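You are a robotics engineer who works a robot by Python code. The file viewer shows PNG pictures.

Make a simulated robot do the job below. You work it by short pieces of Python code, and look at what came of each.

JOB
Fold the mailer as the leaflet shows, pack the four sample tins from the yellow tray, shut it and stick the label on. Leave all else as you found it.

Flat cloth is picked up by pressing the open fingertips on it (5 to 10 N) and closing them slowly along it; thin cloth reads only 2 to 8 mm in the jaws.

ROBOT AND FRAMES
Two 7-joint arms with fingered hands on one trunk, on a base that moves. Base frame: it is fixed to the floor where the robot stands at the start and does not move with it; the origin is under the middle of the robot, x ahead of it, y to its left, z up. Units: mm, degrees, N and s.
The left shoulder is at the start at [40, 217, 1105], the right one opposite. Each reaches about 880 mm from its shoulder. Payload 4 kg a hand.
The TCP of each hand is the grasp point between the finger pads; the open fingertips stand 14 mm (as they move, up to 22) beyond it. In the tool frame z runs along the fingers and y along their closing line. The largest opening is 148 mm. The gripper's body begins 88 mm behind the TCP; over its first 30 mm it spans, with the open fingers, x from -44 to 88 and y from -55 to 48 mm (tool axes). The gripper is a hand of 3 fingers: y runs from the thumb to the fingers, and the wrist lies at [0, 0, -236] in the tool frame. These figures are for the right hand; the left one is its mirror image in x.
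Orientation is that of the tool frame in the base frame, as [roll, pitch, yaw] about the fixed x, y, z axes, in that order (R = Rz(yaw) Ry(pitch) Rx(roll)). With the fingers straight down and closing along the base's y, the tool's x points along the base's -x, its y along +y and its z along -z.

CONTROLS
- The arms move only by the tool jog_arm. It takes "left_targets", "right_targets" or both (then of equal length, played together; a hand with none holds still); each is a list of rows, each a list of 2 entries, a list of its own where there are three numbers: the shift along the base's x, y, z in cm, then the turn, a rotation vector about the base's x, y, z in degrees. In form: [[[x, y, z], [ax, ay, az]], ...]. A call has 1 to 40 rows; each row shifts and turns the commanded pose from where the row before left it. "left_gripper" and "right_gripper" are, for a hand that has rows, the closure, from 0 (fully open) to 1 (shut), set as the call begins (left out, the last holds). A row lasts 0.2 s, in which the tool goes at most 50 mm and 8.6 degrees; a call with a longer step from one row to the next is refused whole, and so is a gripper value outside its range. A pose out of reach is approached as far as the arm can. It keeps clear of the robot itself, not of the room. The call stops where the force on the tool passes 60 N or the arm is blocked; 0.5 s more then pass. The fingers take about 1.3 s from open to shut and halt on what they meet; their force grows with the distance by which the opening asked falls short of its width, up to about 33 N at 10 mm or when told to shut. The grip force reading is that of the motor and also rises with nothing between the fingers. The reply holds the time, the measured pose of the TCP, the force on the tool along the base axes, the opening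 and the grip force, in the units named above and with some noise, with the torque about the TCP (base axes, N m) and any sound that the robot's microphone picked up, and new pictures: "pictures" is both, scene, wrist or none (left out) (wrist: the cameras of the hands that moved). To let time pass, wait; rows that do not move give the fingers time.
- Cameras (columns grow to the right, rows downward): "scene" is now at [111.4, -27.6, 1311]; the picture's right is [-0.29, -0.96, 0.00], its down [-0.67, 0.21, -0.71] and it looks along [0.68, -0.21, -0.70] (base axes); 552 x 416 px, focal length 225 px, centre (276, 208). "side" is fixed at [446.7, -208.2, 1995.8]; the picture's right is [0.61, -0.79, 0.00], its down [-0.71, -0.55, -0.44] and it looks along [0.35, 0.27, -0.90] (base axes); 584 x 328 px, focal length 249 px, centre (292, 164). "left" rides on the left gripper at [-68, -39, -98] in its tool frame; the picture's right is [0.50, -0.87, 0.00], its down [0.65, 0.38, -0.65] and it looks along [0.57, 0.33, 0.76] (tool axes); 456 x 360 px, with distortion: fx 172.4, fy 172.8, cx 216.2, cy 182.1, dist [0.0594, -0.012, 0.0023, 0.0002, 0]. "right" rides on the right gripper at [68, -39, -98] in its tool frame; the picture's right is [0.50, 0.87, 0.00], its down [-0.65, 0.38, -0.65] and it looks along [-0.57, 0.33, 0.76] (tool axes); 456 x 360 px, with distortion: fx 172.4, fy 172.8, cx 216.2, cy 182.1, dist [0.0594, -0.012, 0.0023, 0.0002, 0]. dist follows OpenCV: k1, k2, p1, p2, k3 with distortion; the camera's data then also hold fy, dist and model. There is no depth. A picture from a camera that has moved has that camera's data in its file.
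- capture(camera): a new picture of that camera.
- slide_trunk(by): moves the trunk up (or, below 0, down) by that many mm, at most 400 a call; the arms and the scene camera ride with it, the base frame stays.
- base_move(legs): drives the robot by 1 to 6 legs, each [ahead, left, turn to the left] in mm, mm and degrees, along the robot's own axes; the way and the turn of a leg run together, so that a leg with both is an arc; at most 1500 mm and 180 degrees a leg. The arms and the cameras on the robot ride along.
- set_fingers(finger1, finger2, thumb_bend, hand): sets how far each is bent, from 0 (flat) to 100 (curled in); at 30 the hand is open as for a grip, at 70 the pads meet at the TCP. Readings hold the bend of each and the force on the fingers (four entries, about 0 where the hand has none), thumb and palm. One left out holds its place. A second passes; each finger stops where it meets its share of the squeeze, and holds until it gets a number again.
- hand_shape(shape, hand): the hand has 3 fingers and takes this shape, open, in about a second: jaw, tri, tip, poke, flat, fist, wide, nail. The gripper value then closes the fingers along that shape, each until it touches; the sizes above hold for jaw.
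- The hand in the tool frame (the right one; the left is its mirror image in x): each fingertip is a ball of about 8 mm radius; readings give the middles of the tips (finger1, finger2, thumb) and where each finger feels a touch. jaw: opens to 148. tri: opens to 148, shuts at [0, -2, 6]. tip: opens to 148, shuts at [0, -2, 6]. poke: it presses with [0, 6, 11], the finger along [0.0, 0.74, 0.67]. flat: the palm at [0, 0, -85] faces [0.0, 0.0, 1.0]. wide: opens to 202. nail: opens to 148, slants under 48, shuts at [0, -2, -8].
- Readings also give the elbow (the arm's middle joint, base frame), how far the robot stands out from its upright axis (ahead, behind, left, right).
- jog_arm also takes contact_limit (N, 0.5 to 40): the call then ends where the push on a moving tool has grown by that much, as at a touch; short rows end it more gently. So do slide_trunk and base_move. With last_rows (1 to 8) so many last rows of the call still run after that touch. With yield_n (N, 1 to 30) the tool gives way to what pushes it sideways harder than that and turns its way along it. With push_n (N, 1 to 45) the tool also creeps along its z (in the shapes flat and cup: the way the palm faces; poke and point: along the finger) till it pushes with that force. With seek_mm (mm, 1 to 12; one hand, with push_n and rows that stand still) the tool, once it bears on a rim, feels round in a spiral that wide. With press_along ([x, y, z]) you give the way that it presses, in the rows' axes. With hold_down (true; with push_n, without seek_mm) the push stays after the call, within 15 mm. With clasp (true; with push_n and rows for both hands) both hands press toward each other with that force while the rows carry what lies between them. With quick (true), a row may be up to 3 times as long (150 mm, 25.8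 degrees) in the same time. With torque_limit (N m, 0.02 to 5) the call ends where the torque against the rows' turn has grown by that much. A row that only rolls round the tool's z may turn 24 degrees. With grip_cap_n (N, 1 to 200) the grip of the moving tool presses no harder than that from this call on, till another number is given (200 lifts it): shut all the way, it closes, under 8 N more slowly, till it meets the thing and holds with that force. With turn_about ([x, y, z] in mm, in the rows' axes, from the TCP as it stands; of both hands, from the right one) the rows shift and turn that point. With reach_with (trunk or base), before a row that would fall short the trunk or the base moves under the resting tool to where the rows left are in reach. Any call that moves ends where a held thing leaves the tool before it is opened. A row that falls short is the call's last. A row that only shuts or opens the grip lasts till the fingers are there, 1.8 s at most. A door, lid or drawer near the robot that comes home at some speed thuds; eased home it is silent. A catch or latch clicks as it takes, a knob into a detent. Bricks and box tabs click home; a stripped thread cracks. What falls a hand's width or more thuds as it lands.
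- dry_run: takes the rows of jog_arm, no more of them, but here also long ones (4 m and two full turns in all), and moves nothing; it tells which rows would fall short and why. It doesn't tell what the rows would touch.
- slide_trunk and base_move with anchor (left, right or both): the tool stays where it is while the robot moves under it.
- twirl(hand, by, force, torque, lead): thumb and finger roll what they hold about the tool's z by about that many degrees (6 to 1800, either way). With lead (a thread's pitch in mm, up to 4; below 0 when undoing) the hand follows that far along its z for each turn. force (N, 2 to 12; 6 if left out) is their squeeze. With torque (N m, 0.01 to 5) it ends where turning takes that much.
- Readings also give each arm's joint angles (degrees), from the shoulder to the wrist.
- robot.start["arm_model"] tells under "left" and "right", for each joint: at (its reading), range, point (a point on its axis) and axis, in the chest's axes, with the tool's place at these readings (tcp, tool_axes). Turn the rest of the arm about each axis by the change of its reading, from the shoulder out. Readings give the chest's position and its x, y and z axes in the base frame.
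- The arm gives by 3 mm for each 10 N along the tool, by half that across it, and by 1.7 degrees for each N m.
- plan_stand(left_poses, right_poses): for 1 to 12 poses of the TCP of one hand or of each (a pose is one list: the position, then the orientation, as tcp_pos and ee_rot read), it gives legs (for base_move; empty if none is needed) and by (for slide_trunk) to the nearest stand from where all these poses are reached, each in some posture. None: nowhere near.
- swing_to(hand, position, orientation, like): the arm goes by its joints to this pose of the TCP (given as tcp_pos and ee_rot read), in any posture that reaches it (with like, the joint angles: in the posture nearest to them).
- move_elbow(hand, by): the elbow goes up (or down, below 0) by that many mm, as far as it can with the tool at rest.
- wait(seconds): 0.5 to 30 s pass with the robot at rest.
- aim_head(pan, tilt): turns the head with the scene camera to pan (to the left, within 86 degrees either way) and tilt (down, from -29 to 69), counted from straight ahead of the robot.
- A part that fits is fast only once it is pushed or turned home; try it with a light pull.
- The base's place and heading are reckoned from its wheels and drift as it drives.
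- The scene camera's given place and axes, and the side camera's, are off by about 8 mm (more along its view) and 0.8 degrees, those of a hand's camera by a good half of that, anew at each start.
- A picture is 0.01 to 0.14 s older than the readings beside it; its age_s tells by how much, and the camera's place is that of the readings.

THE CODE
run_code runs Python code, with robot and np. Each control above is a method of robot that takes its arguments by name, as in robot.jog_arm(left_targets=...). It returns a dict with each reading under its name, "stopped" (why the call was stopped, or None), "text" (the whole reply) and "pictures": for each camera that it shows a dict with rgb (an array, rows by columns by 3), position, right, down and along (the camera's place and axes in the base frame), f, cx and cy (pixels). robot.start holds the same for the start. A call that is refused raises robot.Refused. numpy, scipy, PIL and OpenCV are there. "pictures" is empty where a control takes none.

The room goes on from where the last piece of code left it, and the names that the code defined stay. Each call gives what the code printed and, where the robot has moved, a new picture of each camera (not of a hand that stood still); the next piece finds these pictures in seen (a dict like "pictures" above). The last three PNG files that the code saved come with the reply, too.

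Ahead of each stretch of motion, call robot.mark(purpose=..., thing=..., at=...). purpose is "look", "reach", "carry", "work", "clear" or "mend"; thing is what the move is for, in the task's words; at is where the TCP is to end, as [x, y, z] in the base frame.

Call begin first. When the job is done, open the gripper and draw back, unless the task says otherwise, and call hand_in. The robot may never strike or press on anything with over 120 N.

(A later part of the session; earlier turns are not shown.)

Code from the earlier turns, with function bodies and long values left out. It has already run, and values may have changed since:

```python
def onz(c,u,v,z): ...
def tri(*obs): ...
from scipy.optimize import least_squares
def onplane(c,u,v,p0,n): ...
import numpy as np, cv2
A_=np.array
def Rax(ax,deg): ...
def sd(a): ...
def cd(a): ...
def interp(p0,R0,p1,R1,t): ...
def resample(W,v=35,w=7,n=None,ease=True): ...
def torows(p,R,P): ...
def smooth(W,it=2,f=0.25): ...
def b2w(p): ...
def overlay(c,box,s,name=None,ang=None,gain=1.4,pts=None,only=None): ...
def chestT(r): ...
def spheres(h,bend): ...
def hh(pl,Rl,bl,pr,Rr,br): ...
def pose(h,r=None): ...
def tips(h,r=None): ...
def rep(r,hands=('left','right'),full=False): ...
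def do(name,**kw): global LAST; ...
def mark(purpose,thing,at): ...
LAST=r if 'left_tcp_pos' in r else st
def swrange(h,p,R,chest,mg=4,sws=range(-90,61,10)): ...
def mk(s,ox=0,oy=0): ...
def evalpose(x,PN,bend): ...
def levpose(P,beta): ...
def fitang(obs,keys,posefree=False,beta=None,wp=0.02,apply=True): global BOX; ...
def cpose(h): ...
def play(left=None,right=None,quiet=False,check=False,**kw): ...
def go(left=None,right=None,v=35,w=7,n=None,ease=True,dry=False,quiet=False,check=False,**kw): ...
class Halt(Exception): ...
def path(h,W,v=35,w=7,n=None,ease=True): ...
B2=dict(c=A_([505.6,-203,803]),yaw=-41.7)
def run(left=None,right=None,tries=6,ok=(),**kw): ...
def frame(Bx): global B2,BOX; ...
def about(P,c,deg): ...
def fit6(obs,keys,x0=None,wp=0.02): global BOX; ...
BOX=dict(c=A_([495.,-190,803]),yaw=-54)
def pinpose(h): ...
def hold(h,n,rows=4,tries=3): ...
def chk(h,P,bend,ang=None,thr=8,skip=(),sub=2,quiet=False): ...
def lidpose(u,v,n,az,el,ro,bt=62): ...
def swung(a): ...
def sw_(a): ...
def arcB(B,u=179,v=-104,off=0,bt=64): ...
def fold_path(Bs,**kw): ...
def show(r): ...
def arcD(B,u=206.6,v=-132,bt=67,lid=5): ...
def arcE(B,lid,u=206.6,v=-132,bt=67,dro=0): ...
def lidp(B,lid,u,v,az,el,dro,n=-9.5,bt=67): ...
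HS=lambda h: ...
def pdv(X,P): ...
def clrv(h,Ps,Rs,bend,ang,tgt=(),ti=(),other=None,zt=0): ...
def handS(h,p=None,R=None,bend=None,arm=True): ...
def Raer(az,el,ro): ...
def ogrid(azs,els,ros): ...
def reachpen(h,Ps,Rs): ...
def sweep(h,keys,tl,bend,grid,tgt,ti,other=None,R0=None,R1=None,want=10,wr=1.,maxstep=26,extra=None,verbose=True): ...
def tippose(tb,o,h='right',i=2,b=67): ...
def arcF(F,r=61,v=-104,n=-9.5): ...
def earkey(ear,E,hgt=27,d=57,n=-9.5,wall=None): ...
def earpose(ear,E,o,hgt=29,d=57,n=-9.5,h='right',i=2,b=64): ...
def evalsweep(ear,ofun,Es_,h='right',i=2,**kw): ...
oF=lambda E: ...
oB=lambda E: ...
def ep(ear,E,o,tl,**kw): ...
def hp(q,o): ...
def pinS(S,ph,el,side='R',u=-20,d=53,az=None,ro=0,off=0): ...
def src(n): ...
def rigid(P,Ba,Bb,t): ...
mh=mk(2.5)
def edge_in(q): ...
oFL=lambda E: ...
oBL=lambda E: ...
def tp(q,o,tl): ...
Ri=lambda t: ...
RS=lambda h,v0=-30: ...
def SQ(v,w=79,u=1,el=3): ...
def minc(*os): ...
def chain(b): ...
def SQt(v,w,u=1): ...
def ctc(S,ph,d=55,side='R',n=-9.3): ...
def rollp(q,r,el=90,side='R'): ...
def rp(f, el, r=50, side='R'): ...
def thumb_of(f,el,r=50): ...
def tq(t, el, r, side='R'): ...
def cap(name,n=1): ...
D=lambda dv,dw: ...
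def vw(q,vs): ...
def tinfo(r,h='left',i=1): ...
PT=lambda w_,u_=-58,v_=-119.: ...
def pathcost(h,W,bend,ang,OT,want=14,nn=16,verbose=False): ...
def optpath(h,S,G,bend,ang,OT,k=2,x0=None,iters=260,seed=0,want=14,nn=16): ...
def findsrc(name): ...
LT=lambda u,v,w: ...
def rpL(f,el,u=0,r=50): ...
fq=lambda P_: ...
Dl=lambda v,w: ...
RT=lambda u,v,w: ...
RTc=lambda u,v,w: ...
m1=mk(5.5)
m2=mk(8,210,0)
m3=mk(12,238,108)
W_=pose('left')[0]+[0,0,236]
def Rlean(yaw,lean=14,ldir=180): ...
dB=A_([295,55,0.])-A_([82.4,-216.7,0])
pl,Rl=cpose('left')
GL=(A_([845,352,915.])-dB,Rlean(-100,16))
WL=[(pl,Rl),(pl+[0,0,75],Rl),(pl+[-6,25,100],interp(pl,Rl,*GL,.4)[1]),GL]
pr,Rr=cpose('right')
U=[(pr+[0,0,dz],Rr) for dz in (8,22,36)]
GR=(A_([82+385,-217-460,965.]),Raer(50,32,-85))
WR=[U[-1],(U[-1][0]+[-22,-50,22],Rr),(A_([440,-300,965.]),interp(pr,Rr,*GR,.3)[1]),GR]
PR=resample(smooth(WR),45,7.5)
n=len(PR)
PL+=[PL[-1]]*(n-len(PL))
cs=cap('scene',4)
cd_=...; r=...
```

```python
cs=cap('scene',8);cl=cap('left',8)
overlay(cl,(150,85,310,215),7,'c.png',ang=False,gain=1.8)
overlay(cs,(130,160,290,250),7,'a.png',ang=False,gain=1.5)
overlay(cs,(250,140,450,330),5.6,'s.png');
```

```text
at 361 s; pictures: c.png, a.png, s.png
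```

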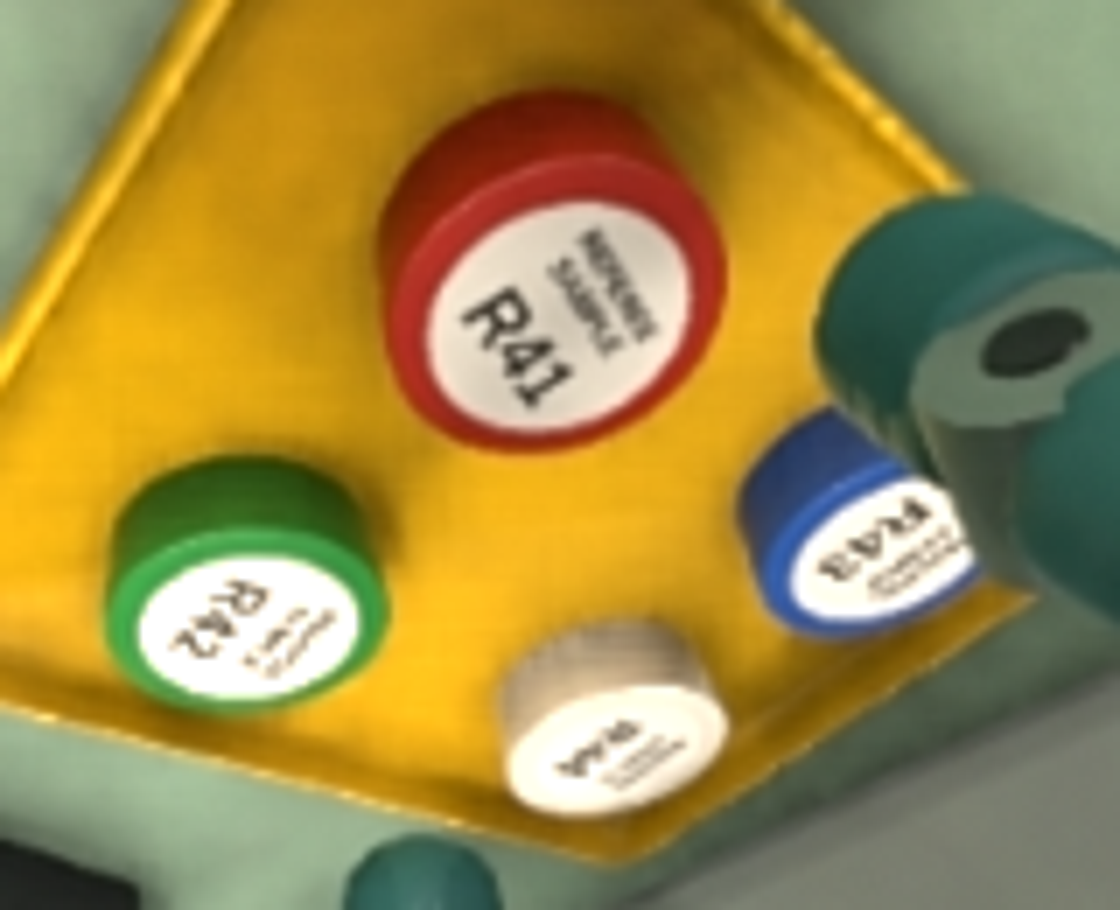

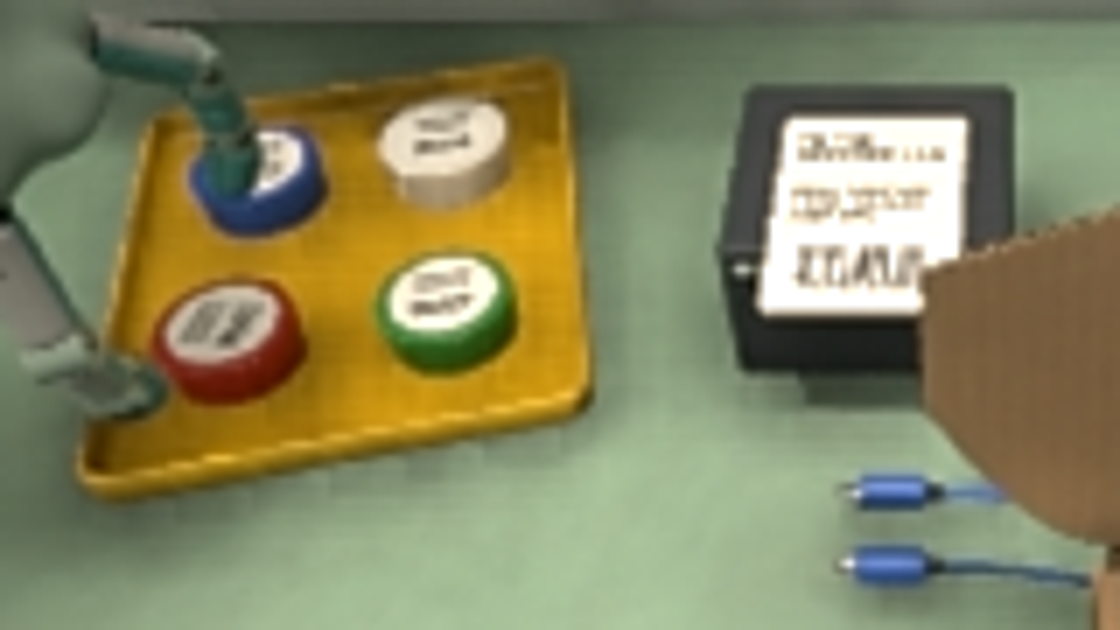

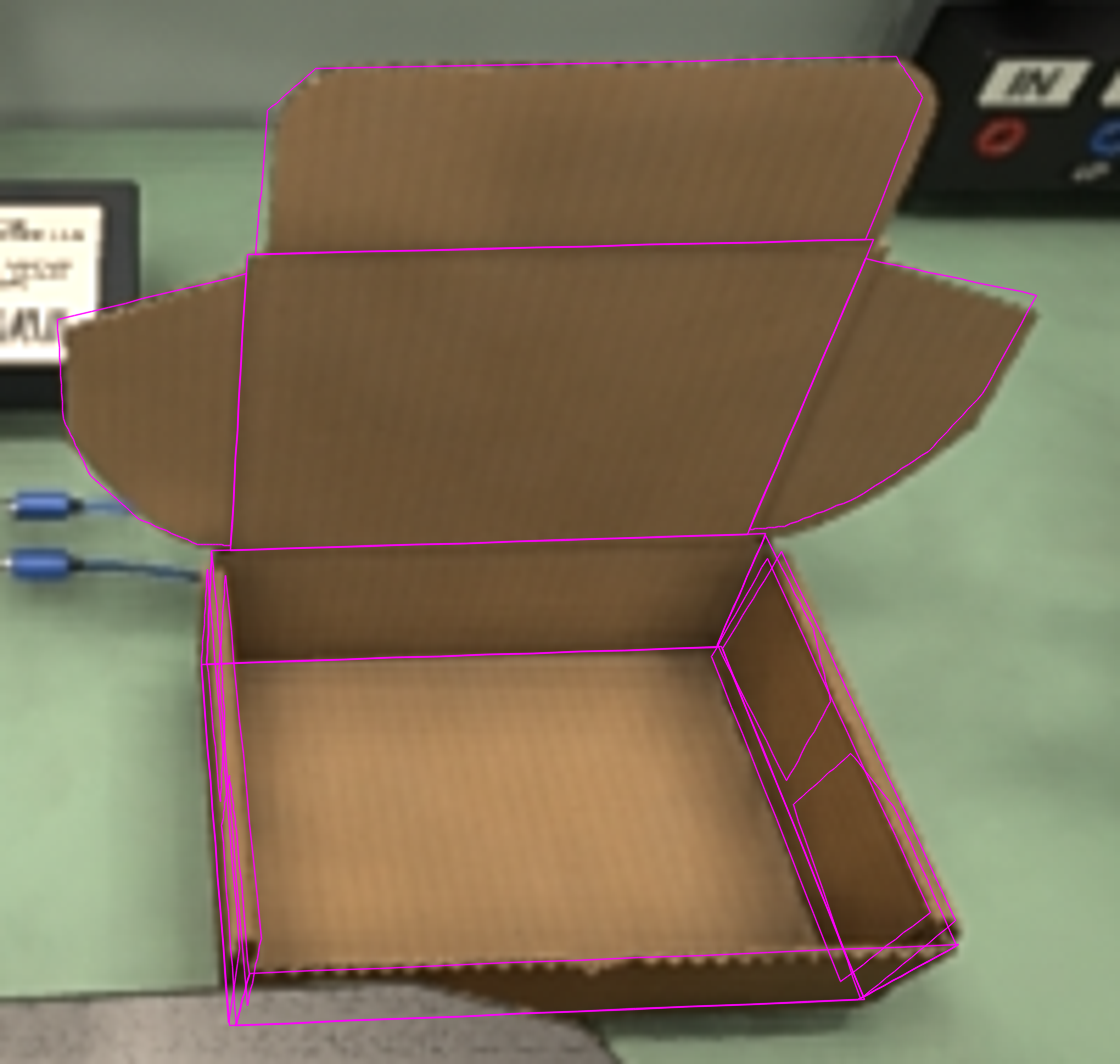

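```python
m7=mk(7,150,85);m7s=mk(7,130,160)
OUT={'red':([(385,330),(420,420),(520,453),(640,420),(715,330),(722,250),(670,175),(590,155),(480,185),(410,255)],[(382,235),(440,135),(540,92),(620,105)],(221,323)),
'green':([(106,620),(150,690),(240,714),(340,682),(387,610),(350,550),(260,528),(160,552)],[(115,535),(170,475),(250,455),(330,480)],(444,295)),
'white':([(505,765),(550,810),(620,812),(700,770),(730,725),(690,688),(620,690),(550,715)],[(502,680),(550,635),(620,617),(670,632)],(443,135)),
'blue':([(762,585),(790,628),(850,638),(930,610),(800,510),(880,468)],[(740,510),(770,450),(830,410)],None)}
def ftin(x,z0):
    o=[]
    for i,(k,(T,Bm,sc)) in enumerate(OUT.items()):
        c=x[2+2*i:4+2*i]
        o+=[np.linalg.norm(onz(cl,*m7(*q),z0+x[1])[:2]-c)-x[0] for q in T]+[np.linalg.norm(onz(cl,*m7(*q),z0)[:2]-c)-x[0] for q in Bm]
    return o
for z0 in (803,806):
    s=least_squares(ftin,[29,28,893,360,908,272,1014,294,997,379],args=(z0,));print(z0,s.x.round(1),np.std(s.fun).round(2))
    print('  scene',[onz(cs,*m7s(*v[2]),z0+s.x[1]).round(1) for v in OUT.values() if v[2]],' side',[onz(cd_,*m3(*q),z0+s.x[1]).round(1) for q in ((247,408),(421,485),(528,300),(362,232))])
print([tri((cl,*mh(*a)),(cs,*m7s(*b_))) for a,b_ in (((527,98),(85,475)),((319,443),(592,398)),((595,519),(560,60)))])
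```

```text
803 [  29.3   20.6  895.4  360.5  909.9  270.2 1018.7  292.9 1002.3  378.4] 0.92
  scene [array([897.3, 366.2, 823.6]), array([910.8, 275.2, 823.6]), array([1020.9,  299.2,  823.6])]  side [array([897. , 366.1, 823.6]), array([913.2, 277.2, 823.6]), array([1019.8,  299.4,  823.6]), array([1002.9,  385.2,  823.6])]
806 [  28.8   20.3  893.3  361.2  907.6  272.3 1014.6  294.7  998.5  378.8] 0.9
  scene [array([894.6, 364.4, 826.3]), array([908. , 273.9, 826.3]), array([1017.5,  297.8,  826.3])]  side [array([896. , 364.8, 826.3]), array([912.1, 276.1, 826.3]), array([1018.5,  298.2,  826.3]), array([1001.6,  383.8,  826.3])]
[(array([818.5, 397.1, 818.8]), [1.2, 1.2]), (array([858.5, 205.9, 812.6]), [0.1, 0.1]), (array([1083.6,  254.3,  817.8]), [2.1, 2.1])]
at 361 s; pictures: none, as the robot has not moved
```

```python
overlay(cs,(0,40,250,130),4.6,'a.png',ang=False,gain=1.6)
cd_=cap('side',6);overlay(cd_,(130,100,340,328),5,'d.png',ang=False,gain=1.8);
print(cs['position'])
```

```text
[ 417.    43.3 1304.6]
at 361 s; pictures: a.png, d.png
```

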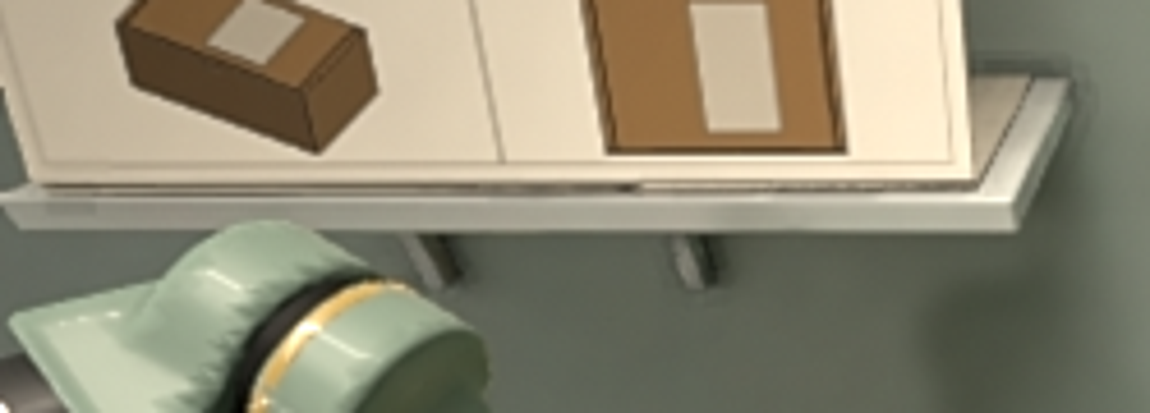

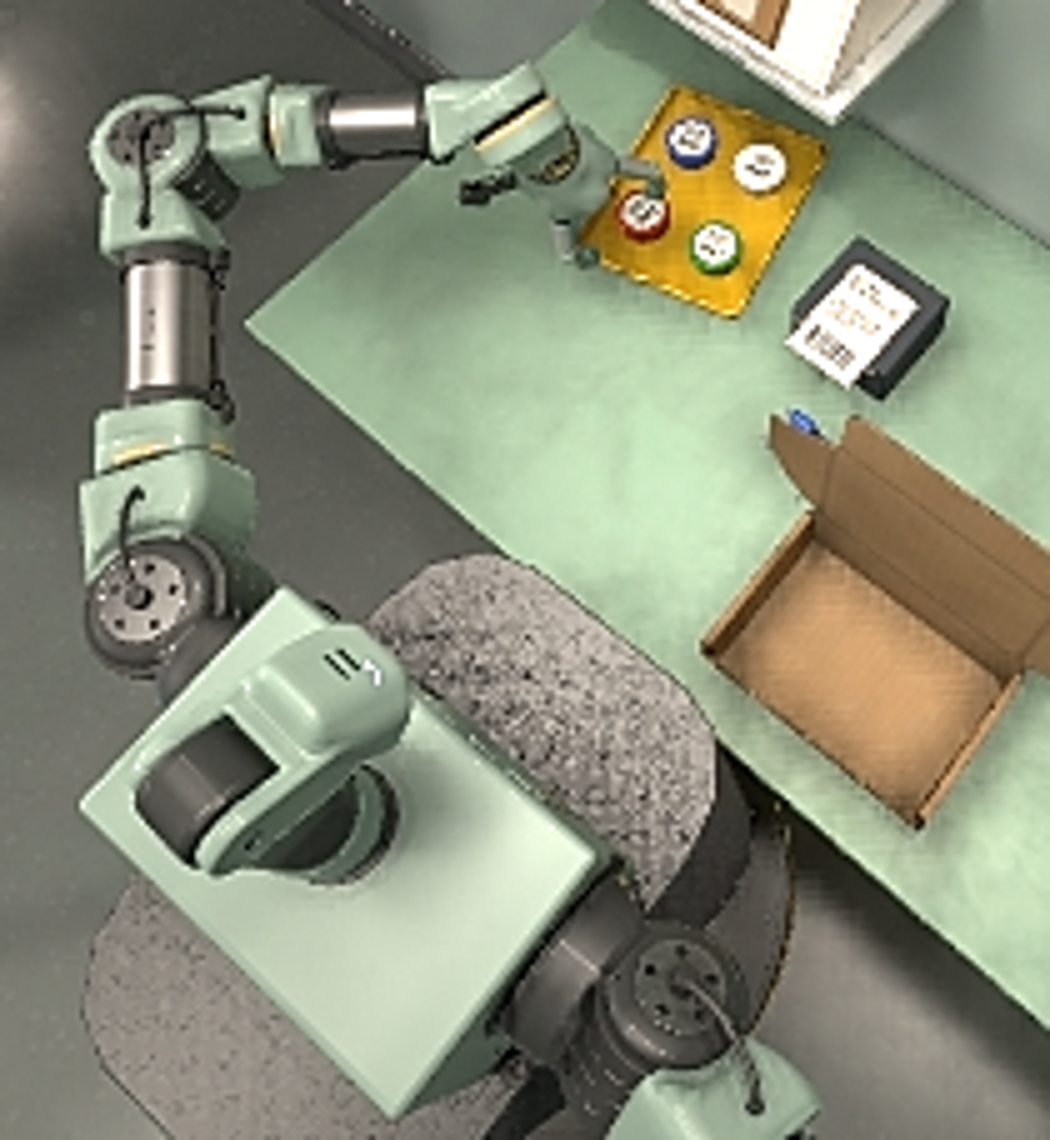

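```python
ma=mk(4.6,0,40);m5=mk(5,130,100)
print('shelf R bottom',tri((cs,*ma(1017,231)),(cd_,*m2(692,998))),'R top',tri((cs,*ma(1014,203)),(cd_,*m2(688,985))))
print('shelf L bottom',tri((cs,*ma(20,228)),(cd_,*m2(80,592))))
for y in (ma(700,290),ma(445,288)): print('bracket foot',[onplane(cs,*y,[x,0,0],[1,0,0]).round() for x in (1100,1135)])
print('housing',[tri((cs,*a),(cd_,*m5(*b_))) for a,b_ in (((205,321),(500,555)),((172,332),(435,563)),((322,317),(678,682)),((357,327),(716,738)))])
print([onz(cs,*q,1075).round() for q in ((205,321),(172,332),(143,360),(120,400),(322,317),(357,327),(388,357),(410,400))])
print('table edge',[onz(cs,*q,801.3).round() for q in ((10,351),(100,350),(420,347),(540,346))])
Wc=pose('left')[0]-236*pose('left')[1][:,2];print(Wc,onplane(cs,*ma(280,220),Wc,[1,0,0]).round(),tri((cs,*ma(10,318)),(cd_,*m5(428,85))))
```

```text
shelf R bottom (array([ 938.5,  142.5, 1129.7]), [0.7, 0.7]) R top (array([ 936.2,  142.4, 1142.8]), [1.8, 1.8])
shelf L bottom (array([ 953. ,  601.1, 1131.2]), [0.7, 0.7])
bracket foot [array([1100.,  376., 1043.]), array([1135.,  393., 1030.])]
bracket foot [array([1100.,  531., 1046.]), array([1135.,  556., 1033.])]
housing [(array([ 501.3,  126.4, 1055.9]), [13.6, 13.6]), (array([ 469.2,  132.4, 1123.6]), [14.5, 14.5]), (array([516.9, -19.9, 993.2]), [2.7, 2.7]), (array([504.5, -67.3, 981.5]), [0.6, 0.6])]
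[array([ 490.,  108., 1075.]), array([ 481.,  136., 1075.]), array([ 460.,  155., 1075.]), array([ 434.,  163., 1075.]), array([ 489.,   -4., 1075.]), array([ 479.,  -35., 1075.]), array([ 454.,  -55., 1075.]), array([ 426.,  -62., 1075.])]
table edge [array([536., 549., 801.]), array([531., 377., 801.]), array([ 512., -242.,  801.]), array([ 505., -477.,  801.])]
[ 775.7  353.3 1141.4] [ 776.  338. 1190.] (array([ 747.9,  411.5, 1172.4]), [0.7, 0.7])
at 361 s; pictures: none, as the robot has not moved
```

```python
cr=cap('right',8)
E=[[518.5+0.033*y,y,801.3] for y in range(-300,301,50)]
overlay(cr,(300,60,456,360),3.8,'c.png',ang=False,gain=3,pts=E)
print([ (k,LAST[k]) for k in LAST if 'stands' in k or 'trunk' in k or 'chest' in k],LAST['text'][-600:])
```

```text
[('trunk travel left (down, up)', [-280.0, 225.0]), ('stands out', [602.0, 276.0, 563.0, 672.0]), ('chest position', [299.7, 52.4, 1109.6]), ('chest axes', [[1.0, 0.004, -0.0036], [-0.004, 1.0, 0.0003], [0.0036, -0.0003, 1.0]])] _grip_width: 58.0
right_finger_force: 0.1
right_shape: jaw
right_bend: [54.0, 54.0, 54.0]
right_finger forces: [0.1, 0.0, 0.0, 0.0, 0.0, 0.0]
right_fingertips: [[32.1, 19.0, 5.6], [-32.6, 19.3, 6.2], [-0.5, -37.1, 6.4]]
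right_joint angles: [50.9, 107.3, -68.0, 104.8, -35.7, 55.8, -5.4]
right_elbow: [280.2, -518.0, 1172.5]
trunk travel left (down, up): [-280.0, 225.0]
robot x, y, heading: [295.5, 54.1, 0.2]
stands out: [602.0, 276.0, 563.0, 672.0]
chest position: [299.7, 52.4, 1109.6]
chest axes: [[1.0, 0.004, -0.0036], [-0.004, 1.0, 0.0003], [0.0036, -0.0003, 1.0]]
head pan, tilt: [-2.9, 45.9]
at 361 s; pictures: c.png
```

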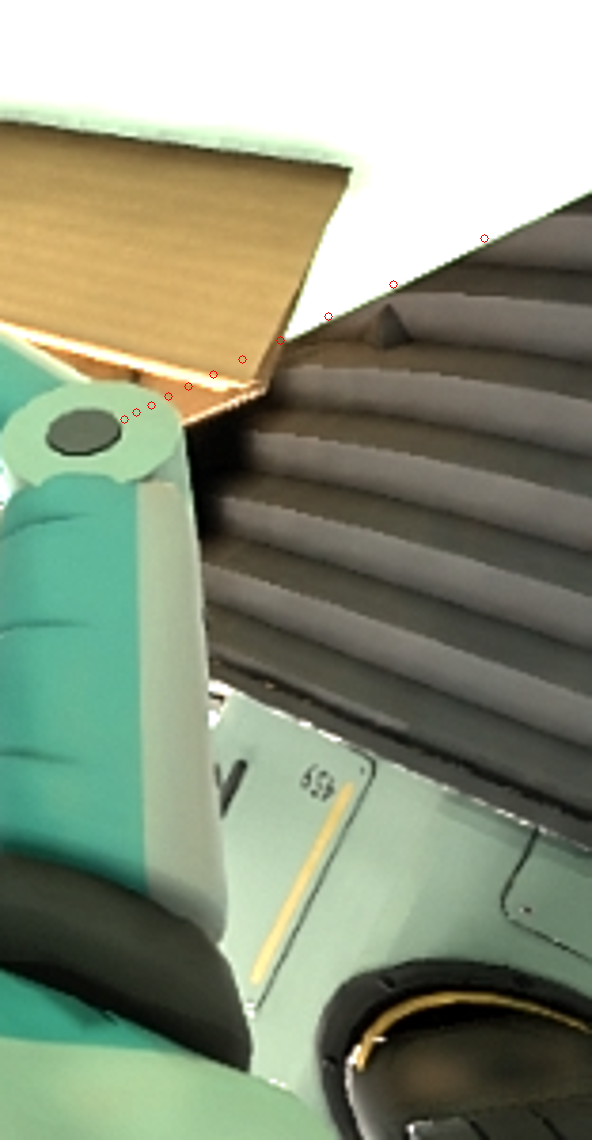

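```python
ms=mk(5.6,250,140)
obs=[(cs,ms,{'Ft_R':(957,945),'C_FR':(866,1003),'Lh_R':(770,538),'Lh_L':(214,553),'Lf_L':(252,257),'Lf_R':(885,246),'Df_L':(67,328),'Df_R':(1038,315),'Ft_L':(222,972),'C_BR':(722,650)})]
x=fitang(obs,['F','B','lid','DL','DR'],posefree=True);frame(BOX);print(BOX)
def sph_box(S):  # clearance of spheres (box frame) to the inside of the walls / lid
    u,v,w,r=S.T;top=np.maximum(0,w-77)
    dF=np.hypot(np.maximum(0,u+75+np.minimum(w,75)*0.08),top);dB=75+w*0.11-u;dS=np.hypot(np.maximum(0,110-np.abs(v)),top)
    return np.minimum(np.minimum(dF,dB),dS)-r
Sop,Nn=spheres('left',(52,52,52));ti=[i for i,n_ in enumerate(Nn) if n_.startswith('tip') or n_.endswith('.2')]
def arr_cost(x,verbose=False):
    X=x.reshape(4,3);out=[]
    for k,(u,v,yw) in enumerate(X):
        R=Rlean(yw,0);S=np.c_[A_([u,v,18])+Sop[:,:3]@R.T,Sop[:,3]];c=[sph_box(S).min(),(110-abs(v)-29)-12,(u+75-29)-12,75-u-29+2]
        for j in range(k):
            c.append(np.hypot(u-X[j,0],v-X[j,1])-58+2);T=S[ti];c.append((np.hypot(np.maximum(0,np.hypot(T[:,0]-X[j,0],T[:,1]-X[j,1])-29),np.maximum(0,T[:,2]-23))-T[:,3]).min())
        out.append(min(c))
    if verbose: print(X.round(),np.round(out,1))
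    return -min(out)-0.02*np.mean(out)+0.01*np.abs(X[:,2]+120).mean()
from scipy.optimize import differential_evolution
for seed in (0,1):
    s=differential_evolution(arr_cost,[(-40,45),(-72,72),(-185,-65)]*4,seed=seed,maxiter=120,popsize=8,polish=False,tol=1e-3);arr_cost(s.x,True)
```

```text
{'F': 85.3, 'B': 85.5, 'lid': -2.2, 'DL': 3.3, 'DR': 3.1} dpose [-0.1  0.  -0.6  0. ] rms 1.18
{'c': array([ 641.9, -112.5,  803. ]), 'yaw': np.float64(-0.6484394799896138)}
[[  33.  -34. -117.]
 [ -21.  -62.  -82.]
 [  31.   51. -125.]
 [ -25.   16.  -69.]] [9.9 5.4 6.7 5.7]
[[  21.  -54.  -98.]
 [ -21.   51. -179.]
 [ -31.  -21. -170.]
 [  38.   17. -114.]] [10.3  4.4  3.2  3.4]
at 361 s; pictures: none, as the robot has not moved
```

```python
mark('reach','sample tins',pose('left')[0])
r=do('base_move',legs=[[-32,8,-20]],anchor='left');CMD={};rep(r);print(r['robot x, y, heading'])
cs=cap('scene',6);cl=cap('left',6)
TIN={'red':A_([894,362.]),'green':A_([908,272.5]),'white':A_([1016,295.5]),'blue':A_([999.5,379.5])}
circ=lambda c,z:[[c[0]+29*cd(a),c[1]+29*sd(a),z] for a in range(0,360,30)]
overlay(cl,(150,85,310,215),7,'c.png',ang=False,gain=1.8,pts=sum([circ(c,826) for c in TIN.values()],[]))
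overlay(cs,(160,130,380,330),5.2,'s.png');
```

```text
t 364.0 stopped: None
  left p [840.8, 353.6, 914.2] rot [-176.9, -15.7, -10.3] F [-0.7, -0.3, -0.6] T [0.0, -0.03, -0.01] w 84.2 gf 0.0 bend [47.0, 47.0, 47.0] ff [0.0, 0.0, 0.0, 0.0, 0.0, 0.0]
    q [97.3, 79.9, -92.1, 113.7, -131.7, 102.2, 102.1] elbow [583.8, 562.0, 1120.0] tips(box) [[149.1, 450.1, 92.0], [233.3, 436.5, 116.4], [202.3, 518.2, 107.6]]
  right p [468.4, -492.5, 961.2] rot [172.5, 57.4, -158.9] F [-0.5, -0.2, -0.4] T [0.03, 0.03, -0.01] w 58.0 gf 0.1 bend [54.0, 54.0, 54.0] ff [0.1, 0.0, 0.0, 0.0, 0.1, 0.0]
    q [50.9, 107.3, -67.9, 104.7, -35.8, 55.8, -5.3] elbow [58.3, -469.6, 1173.2] tips(box) [[-190.1, -369.3, 129.5], [-157.4, -355.8, 183.7], [-146.9, -411.8, 152.6]]
[265.0, 65.4, -19.9]
at 364 s; pictures: scene, right, side, c.png, s.png
```

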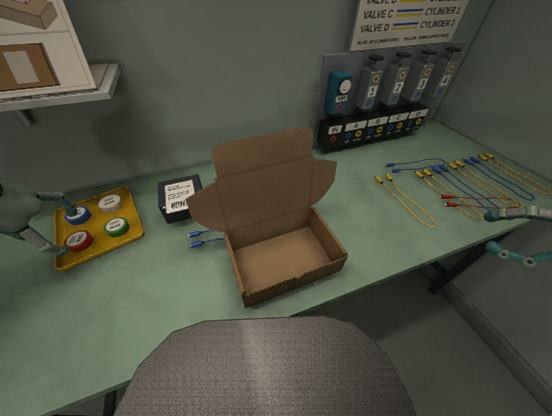

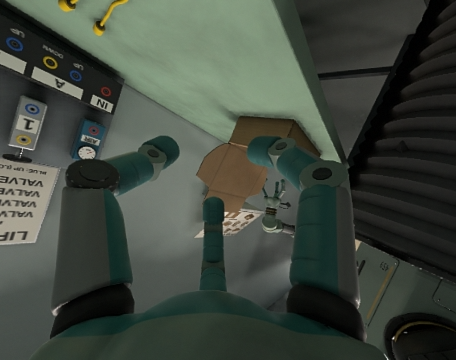

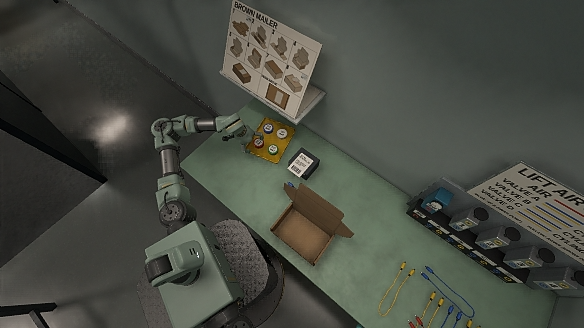

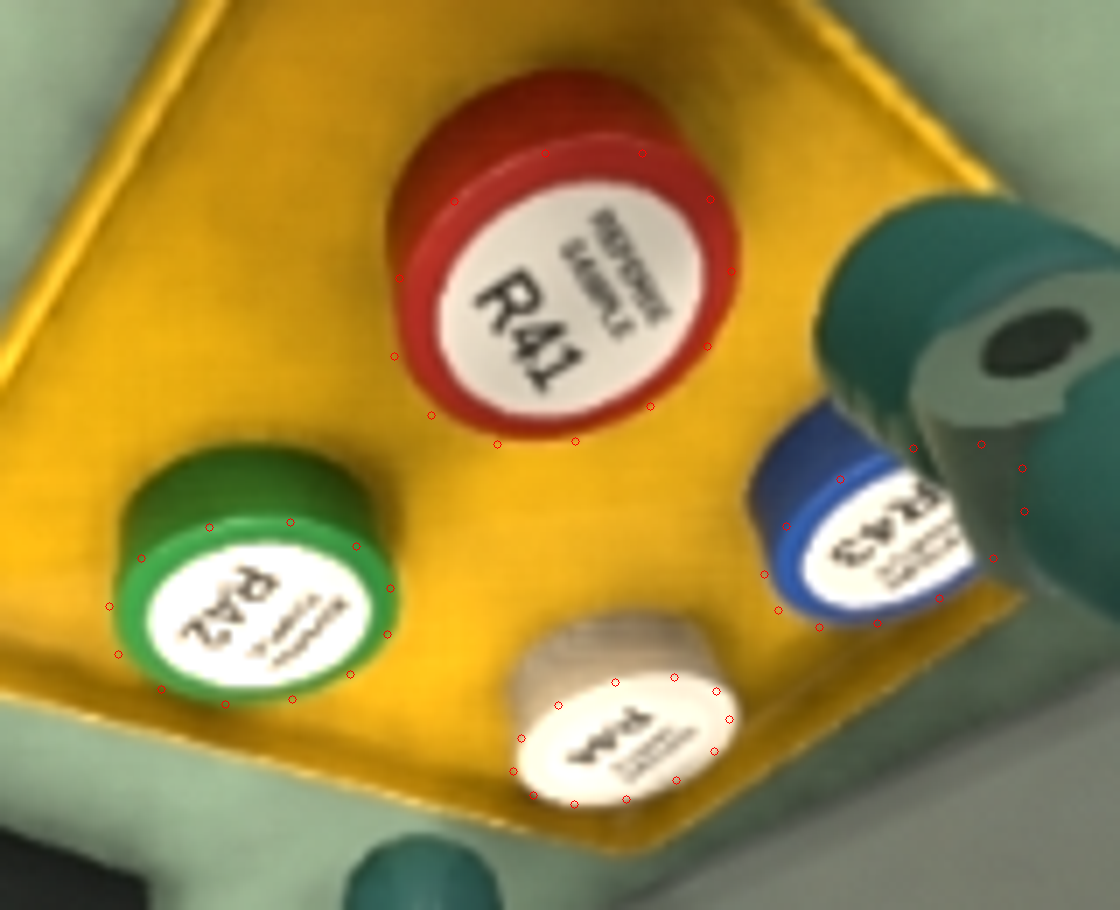

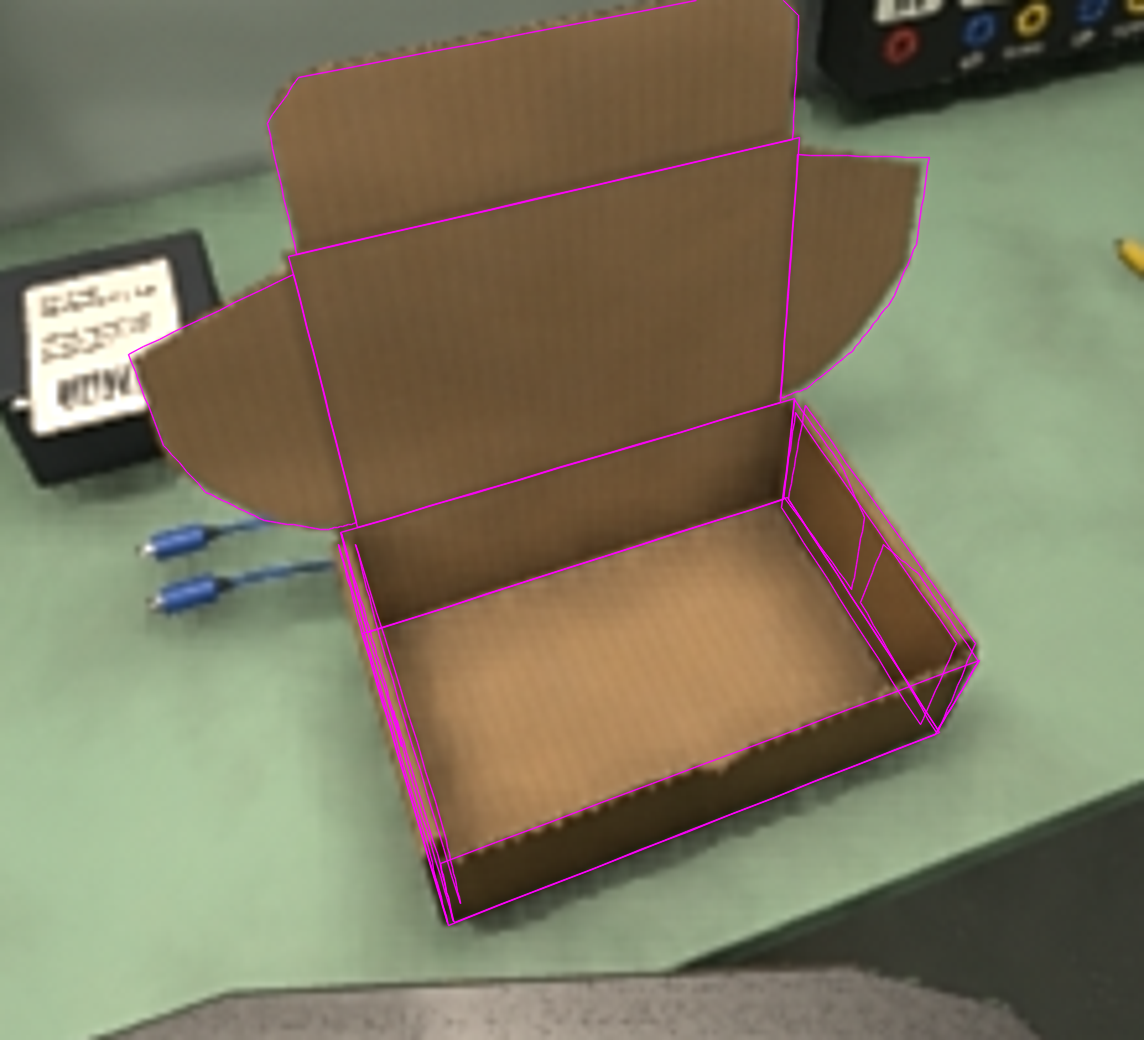

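```python
for k_ in TIN: TIN[k_]=TIN[k_]+[-1.5,1.5]
frame(dict(c=B2['c']+[0,2,0],yaw=B2['yaw']))
RIM=A_([[817,398.5],[857,207.5],[1081,255.5],[1041,446.5]]);INTRAY=set(TIN);INBOX=[]
def segd(X,a,b):
    t=np.clip((X-a)@(b-a)/((b-a)@(b-a)),0,1);return np.linalg.norm(X-a-t[:,None]*(b-a),axis=1)
def boxd(X,lo,hi): return np.linalg.norm(np.maximum(0,np.maximum(A_(lo)-X,X-A_(hi))),axis=1)
def env(P,bend,held=False,skip=(),thr=15,ez=1110):
    S,N=spheres('left',bend);keep=[i for i,n_ in enumerate(N) if n_ not in('body-240',)];S=S[keep];N=[N[i] for i in keep]
    S=np.r_[S,[[0,0,-236,54]]];N=N+['wrist']
    if held: S=np.r_[S,[[22*cd(a),22*sd(a),9,8] for a in range(0,360,45)]];N=N+['tin']*8
    o={};Q=[P[0]]
    for a,b in zip(P[:-1],P[1:]): Q+=[interp(*a,*b,.5),b]
    for i,(p,R) in enumerate(Q):
        X=p+S[:,:3]@R.T;r_=S[:,3];D={}
        D['shelf']=boxd(X-np.c_[0.032*(X[:,1]-142),np.zeros((len(X),2))],[938,142,1130],[1200,601,1500])
        D['rim']=np.min([np.hypot(np.maximum(0,segd(X[:,:2],RIM[j],RIM[(j+1)%4])-3),np.maximum(0,X[:,2]-818)) for j in range(4)],0)
        D['disp']=boxd(X,[850,25,800],[1000,150,865]);D['floor']=X[:,2]-805.5
        for k_ in INTRAY: D[k_]=np.hypot(np.maximum(0,np.linalg.norm(X[:,:2]-TIN[k_],axis=1)-29),np.maximum(0,X[:,2]-827))
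        for j,c in enumerate(INBOX): D['in%d'%j]=np.hypot(np.maximum(0,np.linalg.norm(X[:,:2]-c,axis=1)-29),np.maximum(0,X[:,2]-826))
        for k_,d in D.items():
            if k_ in skip: continue
            d=d-r_;j=d.argmin()
            if d[j]<min(thr,o.get(k_,(99,))[0]): o[k_]=(round(float(d[j]),1),N[j],i/2)
    print('  env',o);return o
YAW={'red':-135,'green':-105,'white':-105,'blue':-130};PLACE={'red':(33,-34,-117),'green':(-21,-62,-82),'white':(31,51,-125),'blue':(-25,16,-69)}
def tinpose(k,dx,dz,lean,r=45):  # pivot about the near finger tip
    R=Rlean(YAW[k],lean);c=TIN[k]
    return A_([c[0]-r+dx+r*cd(lean)-6*sd(lean),c[1],814.5+dz+r*sd(lean)+6*cd(lean)]),R
def appr(k):
    if k in('red','green'): return [tinpose(k,-18,42,14),tinpose(k,-2,18,7),tinpose(k,0,8,3),tinpose(k,0,0,3)]
    return [tinpose(k,-135,42,24),tinpose(k,-60,14,24),tinpose(k,-4,5,22),tinpose(k,0,1,12),tinpose(k,0,0,3)]
def placepose(k,dz):
    u,v,yw=PLACE[k];p,R=tinpose(k,0,0,3);Q=Rax([0,0,1],yw-YAW[k]);c=b2w([u,v,0])
    return A_([c[0],c[1],0])+Q@(p-[*TIN[k],0])+[0,0,dz-1.3],Q@R
def carry(k):
    G=tinpose(k,0,0,3);T=placepose(k,108)
    if k in('red','green'): W=[G,tinpose(k,0,14,4,37),tinpose(k,-25,45,12,37)]
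    else: W=[G,tinpose(k,-2,5,8,37),tinpose(k,-22,7,19,37),tinpose(k,-85,22,20,37),tinpose(k,-150,55,17,37)]
    W+=[(A_([735,262,925.]),interp(*W[-1],*T,.35)[1]),(A_([632,105,935.]),interp(*W[-1],*T,.8)[1]),(A_([min(T[0][0],645),T[0][1]+12,930.]),T[1]),placepose(k,85),placepose(k,25),placepose(k,0)]
    return W
PA=path('left',smooth([cpose('left')]+appr('red'))[1:],v=24,w=6.5)
env(PA,(50,50,50))
PC=resample(smooth(carry('red')),36,7)
env(PC,(54,54,54),True,('red',));chk('left',PC,(54,54,54),thr=14)
print(len(PA),len(PC),robot.dry_run(left_targets=torows(*cpose('left'),PA+PC))['text'])
for k in ('green','white','blue'):
    print(k,swrange('left',*tinpose(k,0,0,3),chestT(LAST)),swrange('left',*placepose(k,0),chestT(LAST)))
```

```text
env {'red': (7.3, 'tip2', 6.5), 'rim': (13.3, 'f0.2', 8.0), 'floor': (-6.2, 'tip0', 8.0), 'green': (6.1, 'f1.2', 8.0)}
  env {'floor': (-6.7, 'tip0', 22.0)}
  chk left 23 {'base:tip0': (-5.2, 22.0), 'base:tip1': (-2.8, 22.0), 'table:tip0': (-2.5, 22.0), 'base:tip2': (-1.9, 22.0), 'table:tip1': (-0.1, 22.0), 'base:f0.2': (0.3, 22.0), 'table:tip2': (0.8, 22.0), 'base:f1.2': (2.8, 22.0), 'table:f0.2': (3.0, 22.0), 'base:f2.2': (3.7, 22.0), 'table:f1.2': (5.5, 22.0), 'table:f2.2': (6.4, 22.0), 'B:f1.1': (11.8, 22.0), 'B:f1.2': (13.1, 22.0), 'lid:f1.1': (13.2, 21.0), 'B:tip1': (13.6, 22.0)}
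9 23 every row is in reach
left fingertips at the last pose, as now bent (base frame): [[623.0, -147.0, 814.0], [701.0, -187.0, 817.0], [696.0, -100.0, 818.0]]
green + ....655######333  - ....6########333 [92, 57, -104, 85, -117, 92, 96] [82, 57, -86, 85, 115, -102, -26] + .....65#77777777  - .....6#########2 [73, -4, -79, 91, -157, 131, 162] [91, -5, -101, 91, 119, -97, 63]
white + ###555########33  - ##############33 [81, 39, -76, 38, -135, 105, 60] [77, 38, -64, 38, 104, -110, -53] + ......5#########  - ......########## [99, 14, -111, 109, -114, 82, 146] [99, 14, -111, 109, 113, -82, 13]
blue + ###555########33  - ##############33 [79, 49, -73, 42, -135, 105, 29] [74, 48, -61, 42, 105, -111, -83] + ......577#######  - ......########## [105, 1, -117, 107, -103, 75, -150] [99, 4, -110, 107, 118, -86, 77]
at 364 s; pictures: scene, side
```

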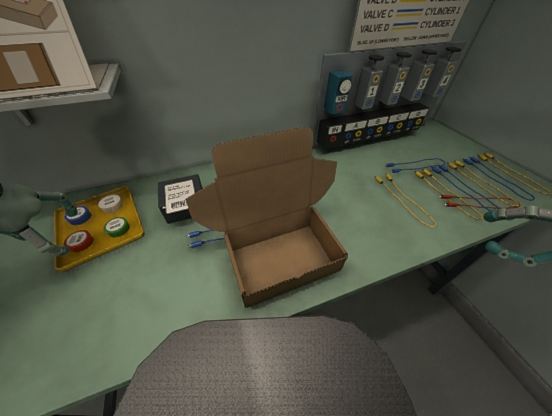

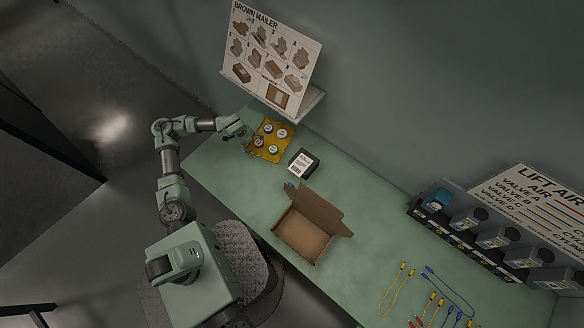

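```python
best=[]
for seed in range(4):
    s=differential_evolution(arr_cost,[(-40,45),(-72,72),(-200,-100)]*4,seed=seed,maxiter=150,popsize=8,polish=False,tol=1e-3);best.append((s.fun,s.x));arr_cost(s.x,True)
arr_cost(A_([33,-34,-117,-21,-62,-202,31,51,-125,-25,16,-189.]),True)
```

```text
[[ -25.  -56. -192.]
 [  35.   40. -122.]
 [  30.  -26. -135.]
 [ -24.   62. -158.]] [5.2 8.4 5.2 5.4]
[[  33.  -52. -111.]
 [ -24.  -24. -161.]
 [ -14.   62. -143.]
 [  35.   20. -116.]] [6.5 6.7 6.5 6.6]
[[ -29.   31. -171.]
 [  25.   64. -143.]
 [  37.  -51. -117.]
 [ -20.  -31. -151.]] [5.2 5.2 5.3 4.9]
[[  34.   28. -129.]
 [  37.  -51. -118.]
 [ -22.  -31. -156.]
 [ -19.   57. -155.]] [4.9 5.2 4.9 5. ]
[[  33.  -34. -117.]
 [ -21.  -62. -202.]
 [  31.   51. -125.]
 [ -25.   16. -189.]] [10.4  4.8  6.6  6.1]
at 364 s; pictures: none, as the robot has not moved
```

```python
PLACE={'red':(33,-52,-111),'green':(-24,-24,-161),'white':(-14,62,-143),'blue':(35,20,-116)}
def tinpose(k,dx,dz,lean,r=45):
    R=Rlean(YAW[k],lean);c=TIN[k]
    return A_([c[0]-r+dx+r*cd(lean)-6*sd(lean),c[1],815.8+dz+r*sd(lean)+6*cd(lean)]),R
PA=path('left',smooth([cpose('left')]+appr('red'))[1:],v=24,w=6.5)
mark('reach','red sample tin',PA[-1][0])
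r=run(left=PA,left_gripper=0.5,check=True);print(tips('left').round(1))
cl=cap('left',3);overlay(cl,(0,0,456,360),2.5,'c.png',ang=False,gain=1.8,pts=circ(TIN['red'],826))
if abs(r['left_force'][2])<4:
    r=run(left=[cpose('left')],left_gripper=1.0,grip_cap_n=10);print(r['left_fingertips'])
```

```text
t 367.1 stopped: None
  left p [890.6, 364.5, 825.5] rot [-178.1, -2.3, -45.1] F [-0.1, -0.3, 0.4] T [0.01, 0.02, 0.02] w 73.9 gf 0.0 bend [50.0, 50.0, 50.0] ff [0.0, 0.0, 0.0, 0.1, 0.1, 0.0]
    q [88.6, 68.3, -97.0, 86.7, -120.3, 94.5, 55.1] elbow [640.7, 509.8, 1104.4] tips(box) [[200.7, 489.2, 13.9], [255.8, 434.4, 17.5], [275.1, 510.0, 18.2]]
  >> left joints allow a turn about the tool's z of: [230.0, -120.0]
   cmd-meas left [ 1.5 -1.  -1.4] 0.3
[[848.1 376.4 816.9]
 [902.6 321.  820.5]
 [922.7 396.4 821.2]]
t 368.6 stopped: None
  left p [890.7, 364.3, 825.4] rot [-178.1, -2.3, -45.1] F [0.1, -0.4, -0.2] T [-0.03, -0.03, 0.01] w 54.0 gf 10.4 bend [56.0, 56.0, 56.0] ff [8.2, 8.1, 0.1, 0.0, 8.4, 0.0]
    q [88.6, 68.3, -97.0, 86.7, -120.3, 94.5, 55.1] elbow [640.7, 509.8, 1104.4] tips(box) [[209.6, 487.0, 15.6], [253.2, 444.3, 18.5], [267.3, 502.0, 18.8]]
  >> left_mean force: [-0.13, -0.09, 0.09]
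  >> left_touch: [[-25.6, 15.3, 5.2], [25.2, 15.1, 5.6], [-0.8, -27.8, 6.4]]
  >> right_mean force: [0.15, -0.13, -0.17]
  >> left joints allow a turn about the tool's z of: [230.0, -120.0]
   cmd-meas left [ 1.4 -0.8 -1.3] 0.3
[[-31.0, 17.1, 5.0], [30.1, 17.0, 4.6], [-0.2, -34.0, 4.7]]
at 369 s; pictures: scene, left, side, c.png
```

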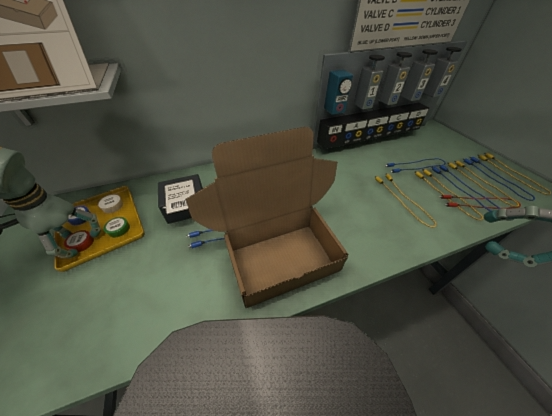

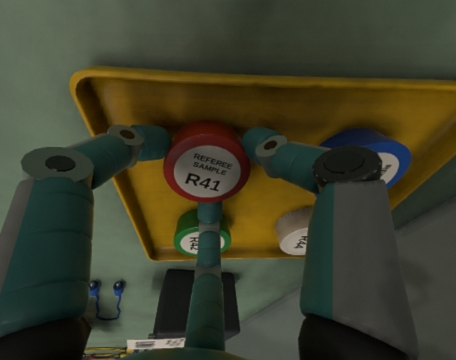

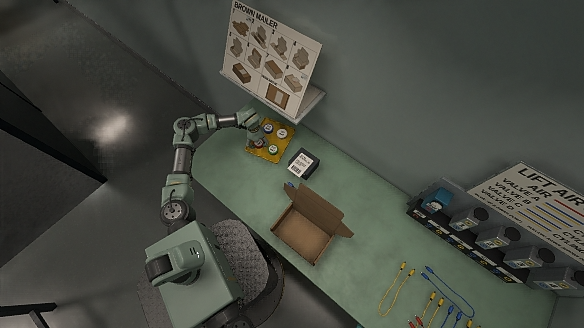

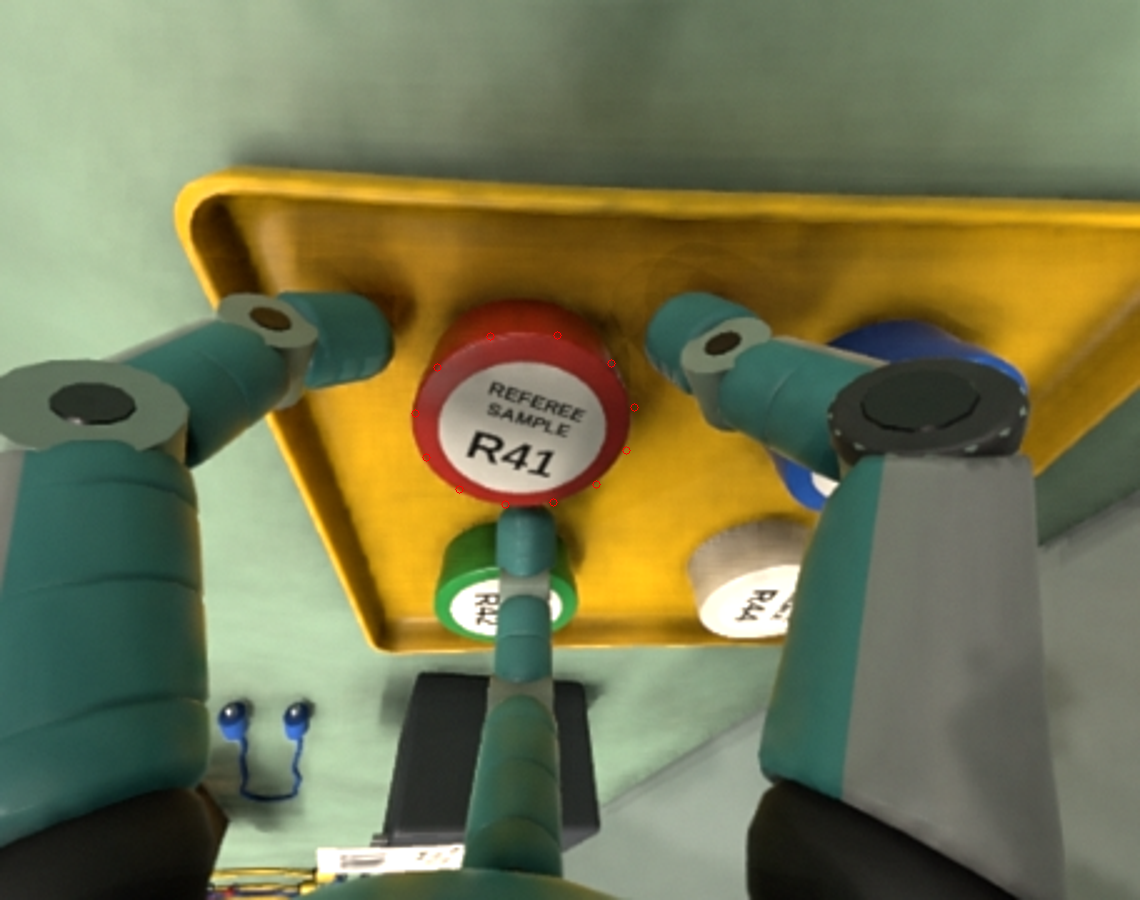

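```python
W=carry('red');W[0]=cpose('left');W[-1]=placepose('red',8)
PC=resample(smooth(W),38,7)
o=env(PC,(56,56,56),True,('red','floor'));o2=chk('left',PC,(56,56,56),thr=12,skip=('base',))
mark('carry','red sample tin',placepose('red',0)[0])
r=run(left=PC+[PC[-1]]*2,check=True)
INTRAY.discard('red')
cl=cap('left',3);overlay(cl,(0,0,456,360),2.5,'c.png',only=('base','F','B','IL','IR'),gain=1.8);
```

```text
env {}
  chk left 22 {'table:tip0': (7.4, 21.0), 'B:f1.1': (8.7, 21.0), 'lid:f1.1': (9.4, 21.0), 'table:tip1': (9.6, 21.0), 'IR:f1.1': (10.0, 21.0), 'table:tip2': (10.4, 21.0), 'lid:f1.0': (11.6, 21.0)}
t 374.2 stopped: None
  left p [673.6, -163.8, 833.1] rot [-177.9, -2.3, -21.1] F [0.6, 0.0, -1.3] T [-0.01, 0.02, 0.01] w 53.5 gf 9.8 bend [56.0, 56.0, 56.0] ff [8.1, 7.7, 0.1, 0.1, 7.9, 0.0]
    q [86.1, 0.5, -92.1, 87.5, -131.3, 108.8, 140.9] elbow [711.0, 110.0, 1084.1] tips(box) [[-2.4, -58.1, 23.2], [54.8, -79.3, 26.1], [43.8, -22.1, 25.8]]
  >> left_mean force: [-0.06, 0.14, -0.66]
  >> left_touch: [[-24.7, 15.6, 5.1], [24.3, 15.0, 6.5], [-1.3, -27.7, 5.4]]
  >> right_mean force: [0.14, -0.22, -0.05]
  >> left joints allow a turn about the tool's z of: [320.0, -50.0]
   cmd-meas left [ 0.4  0.8 -2.3] 0.2
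at 374 s; pictures: scene, left, side, c.png
```

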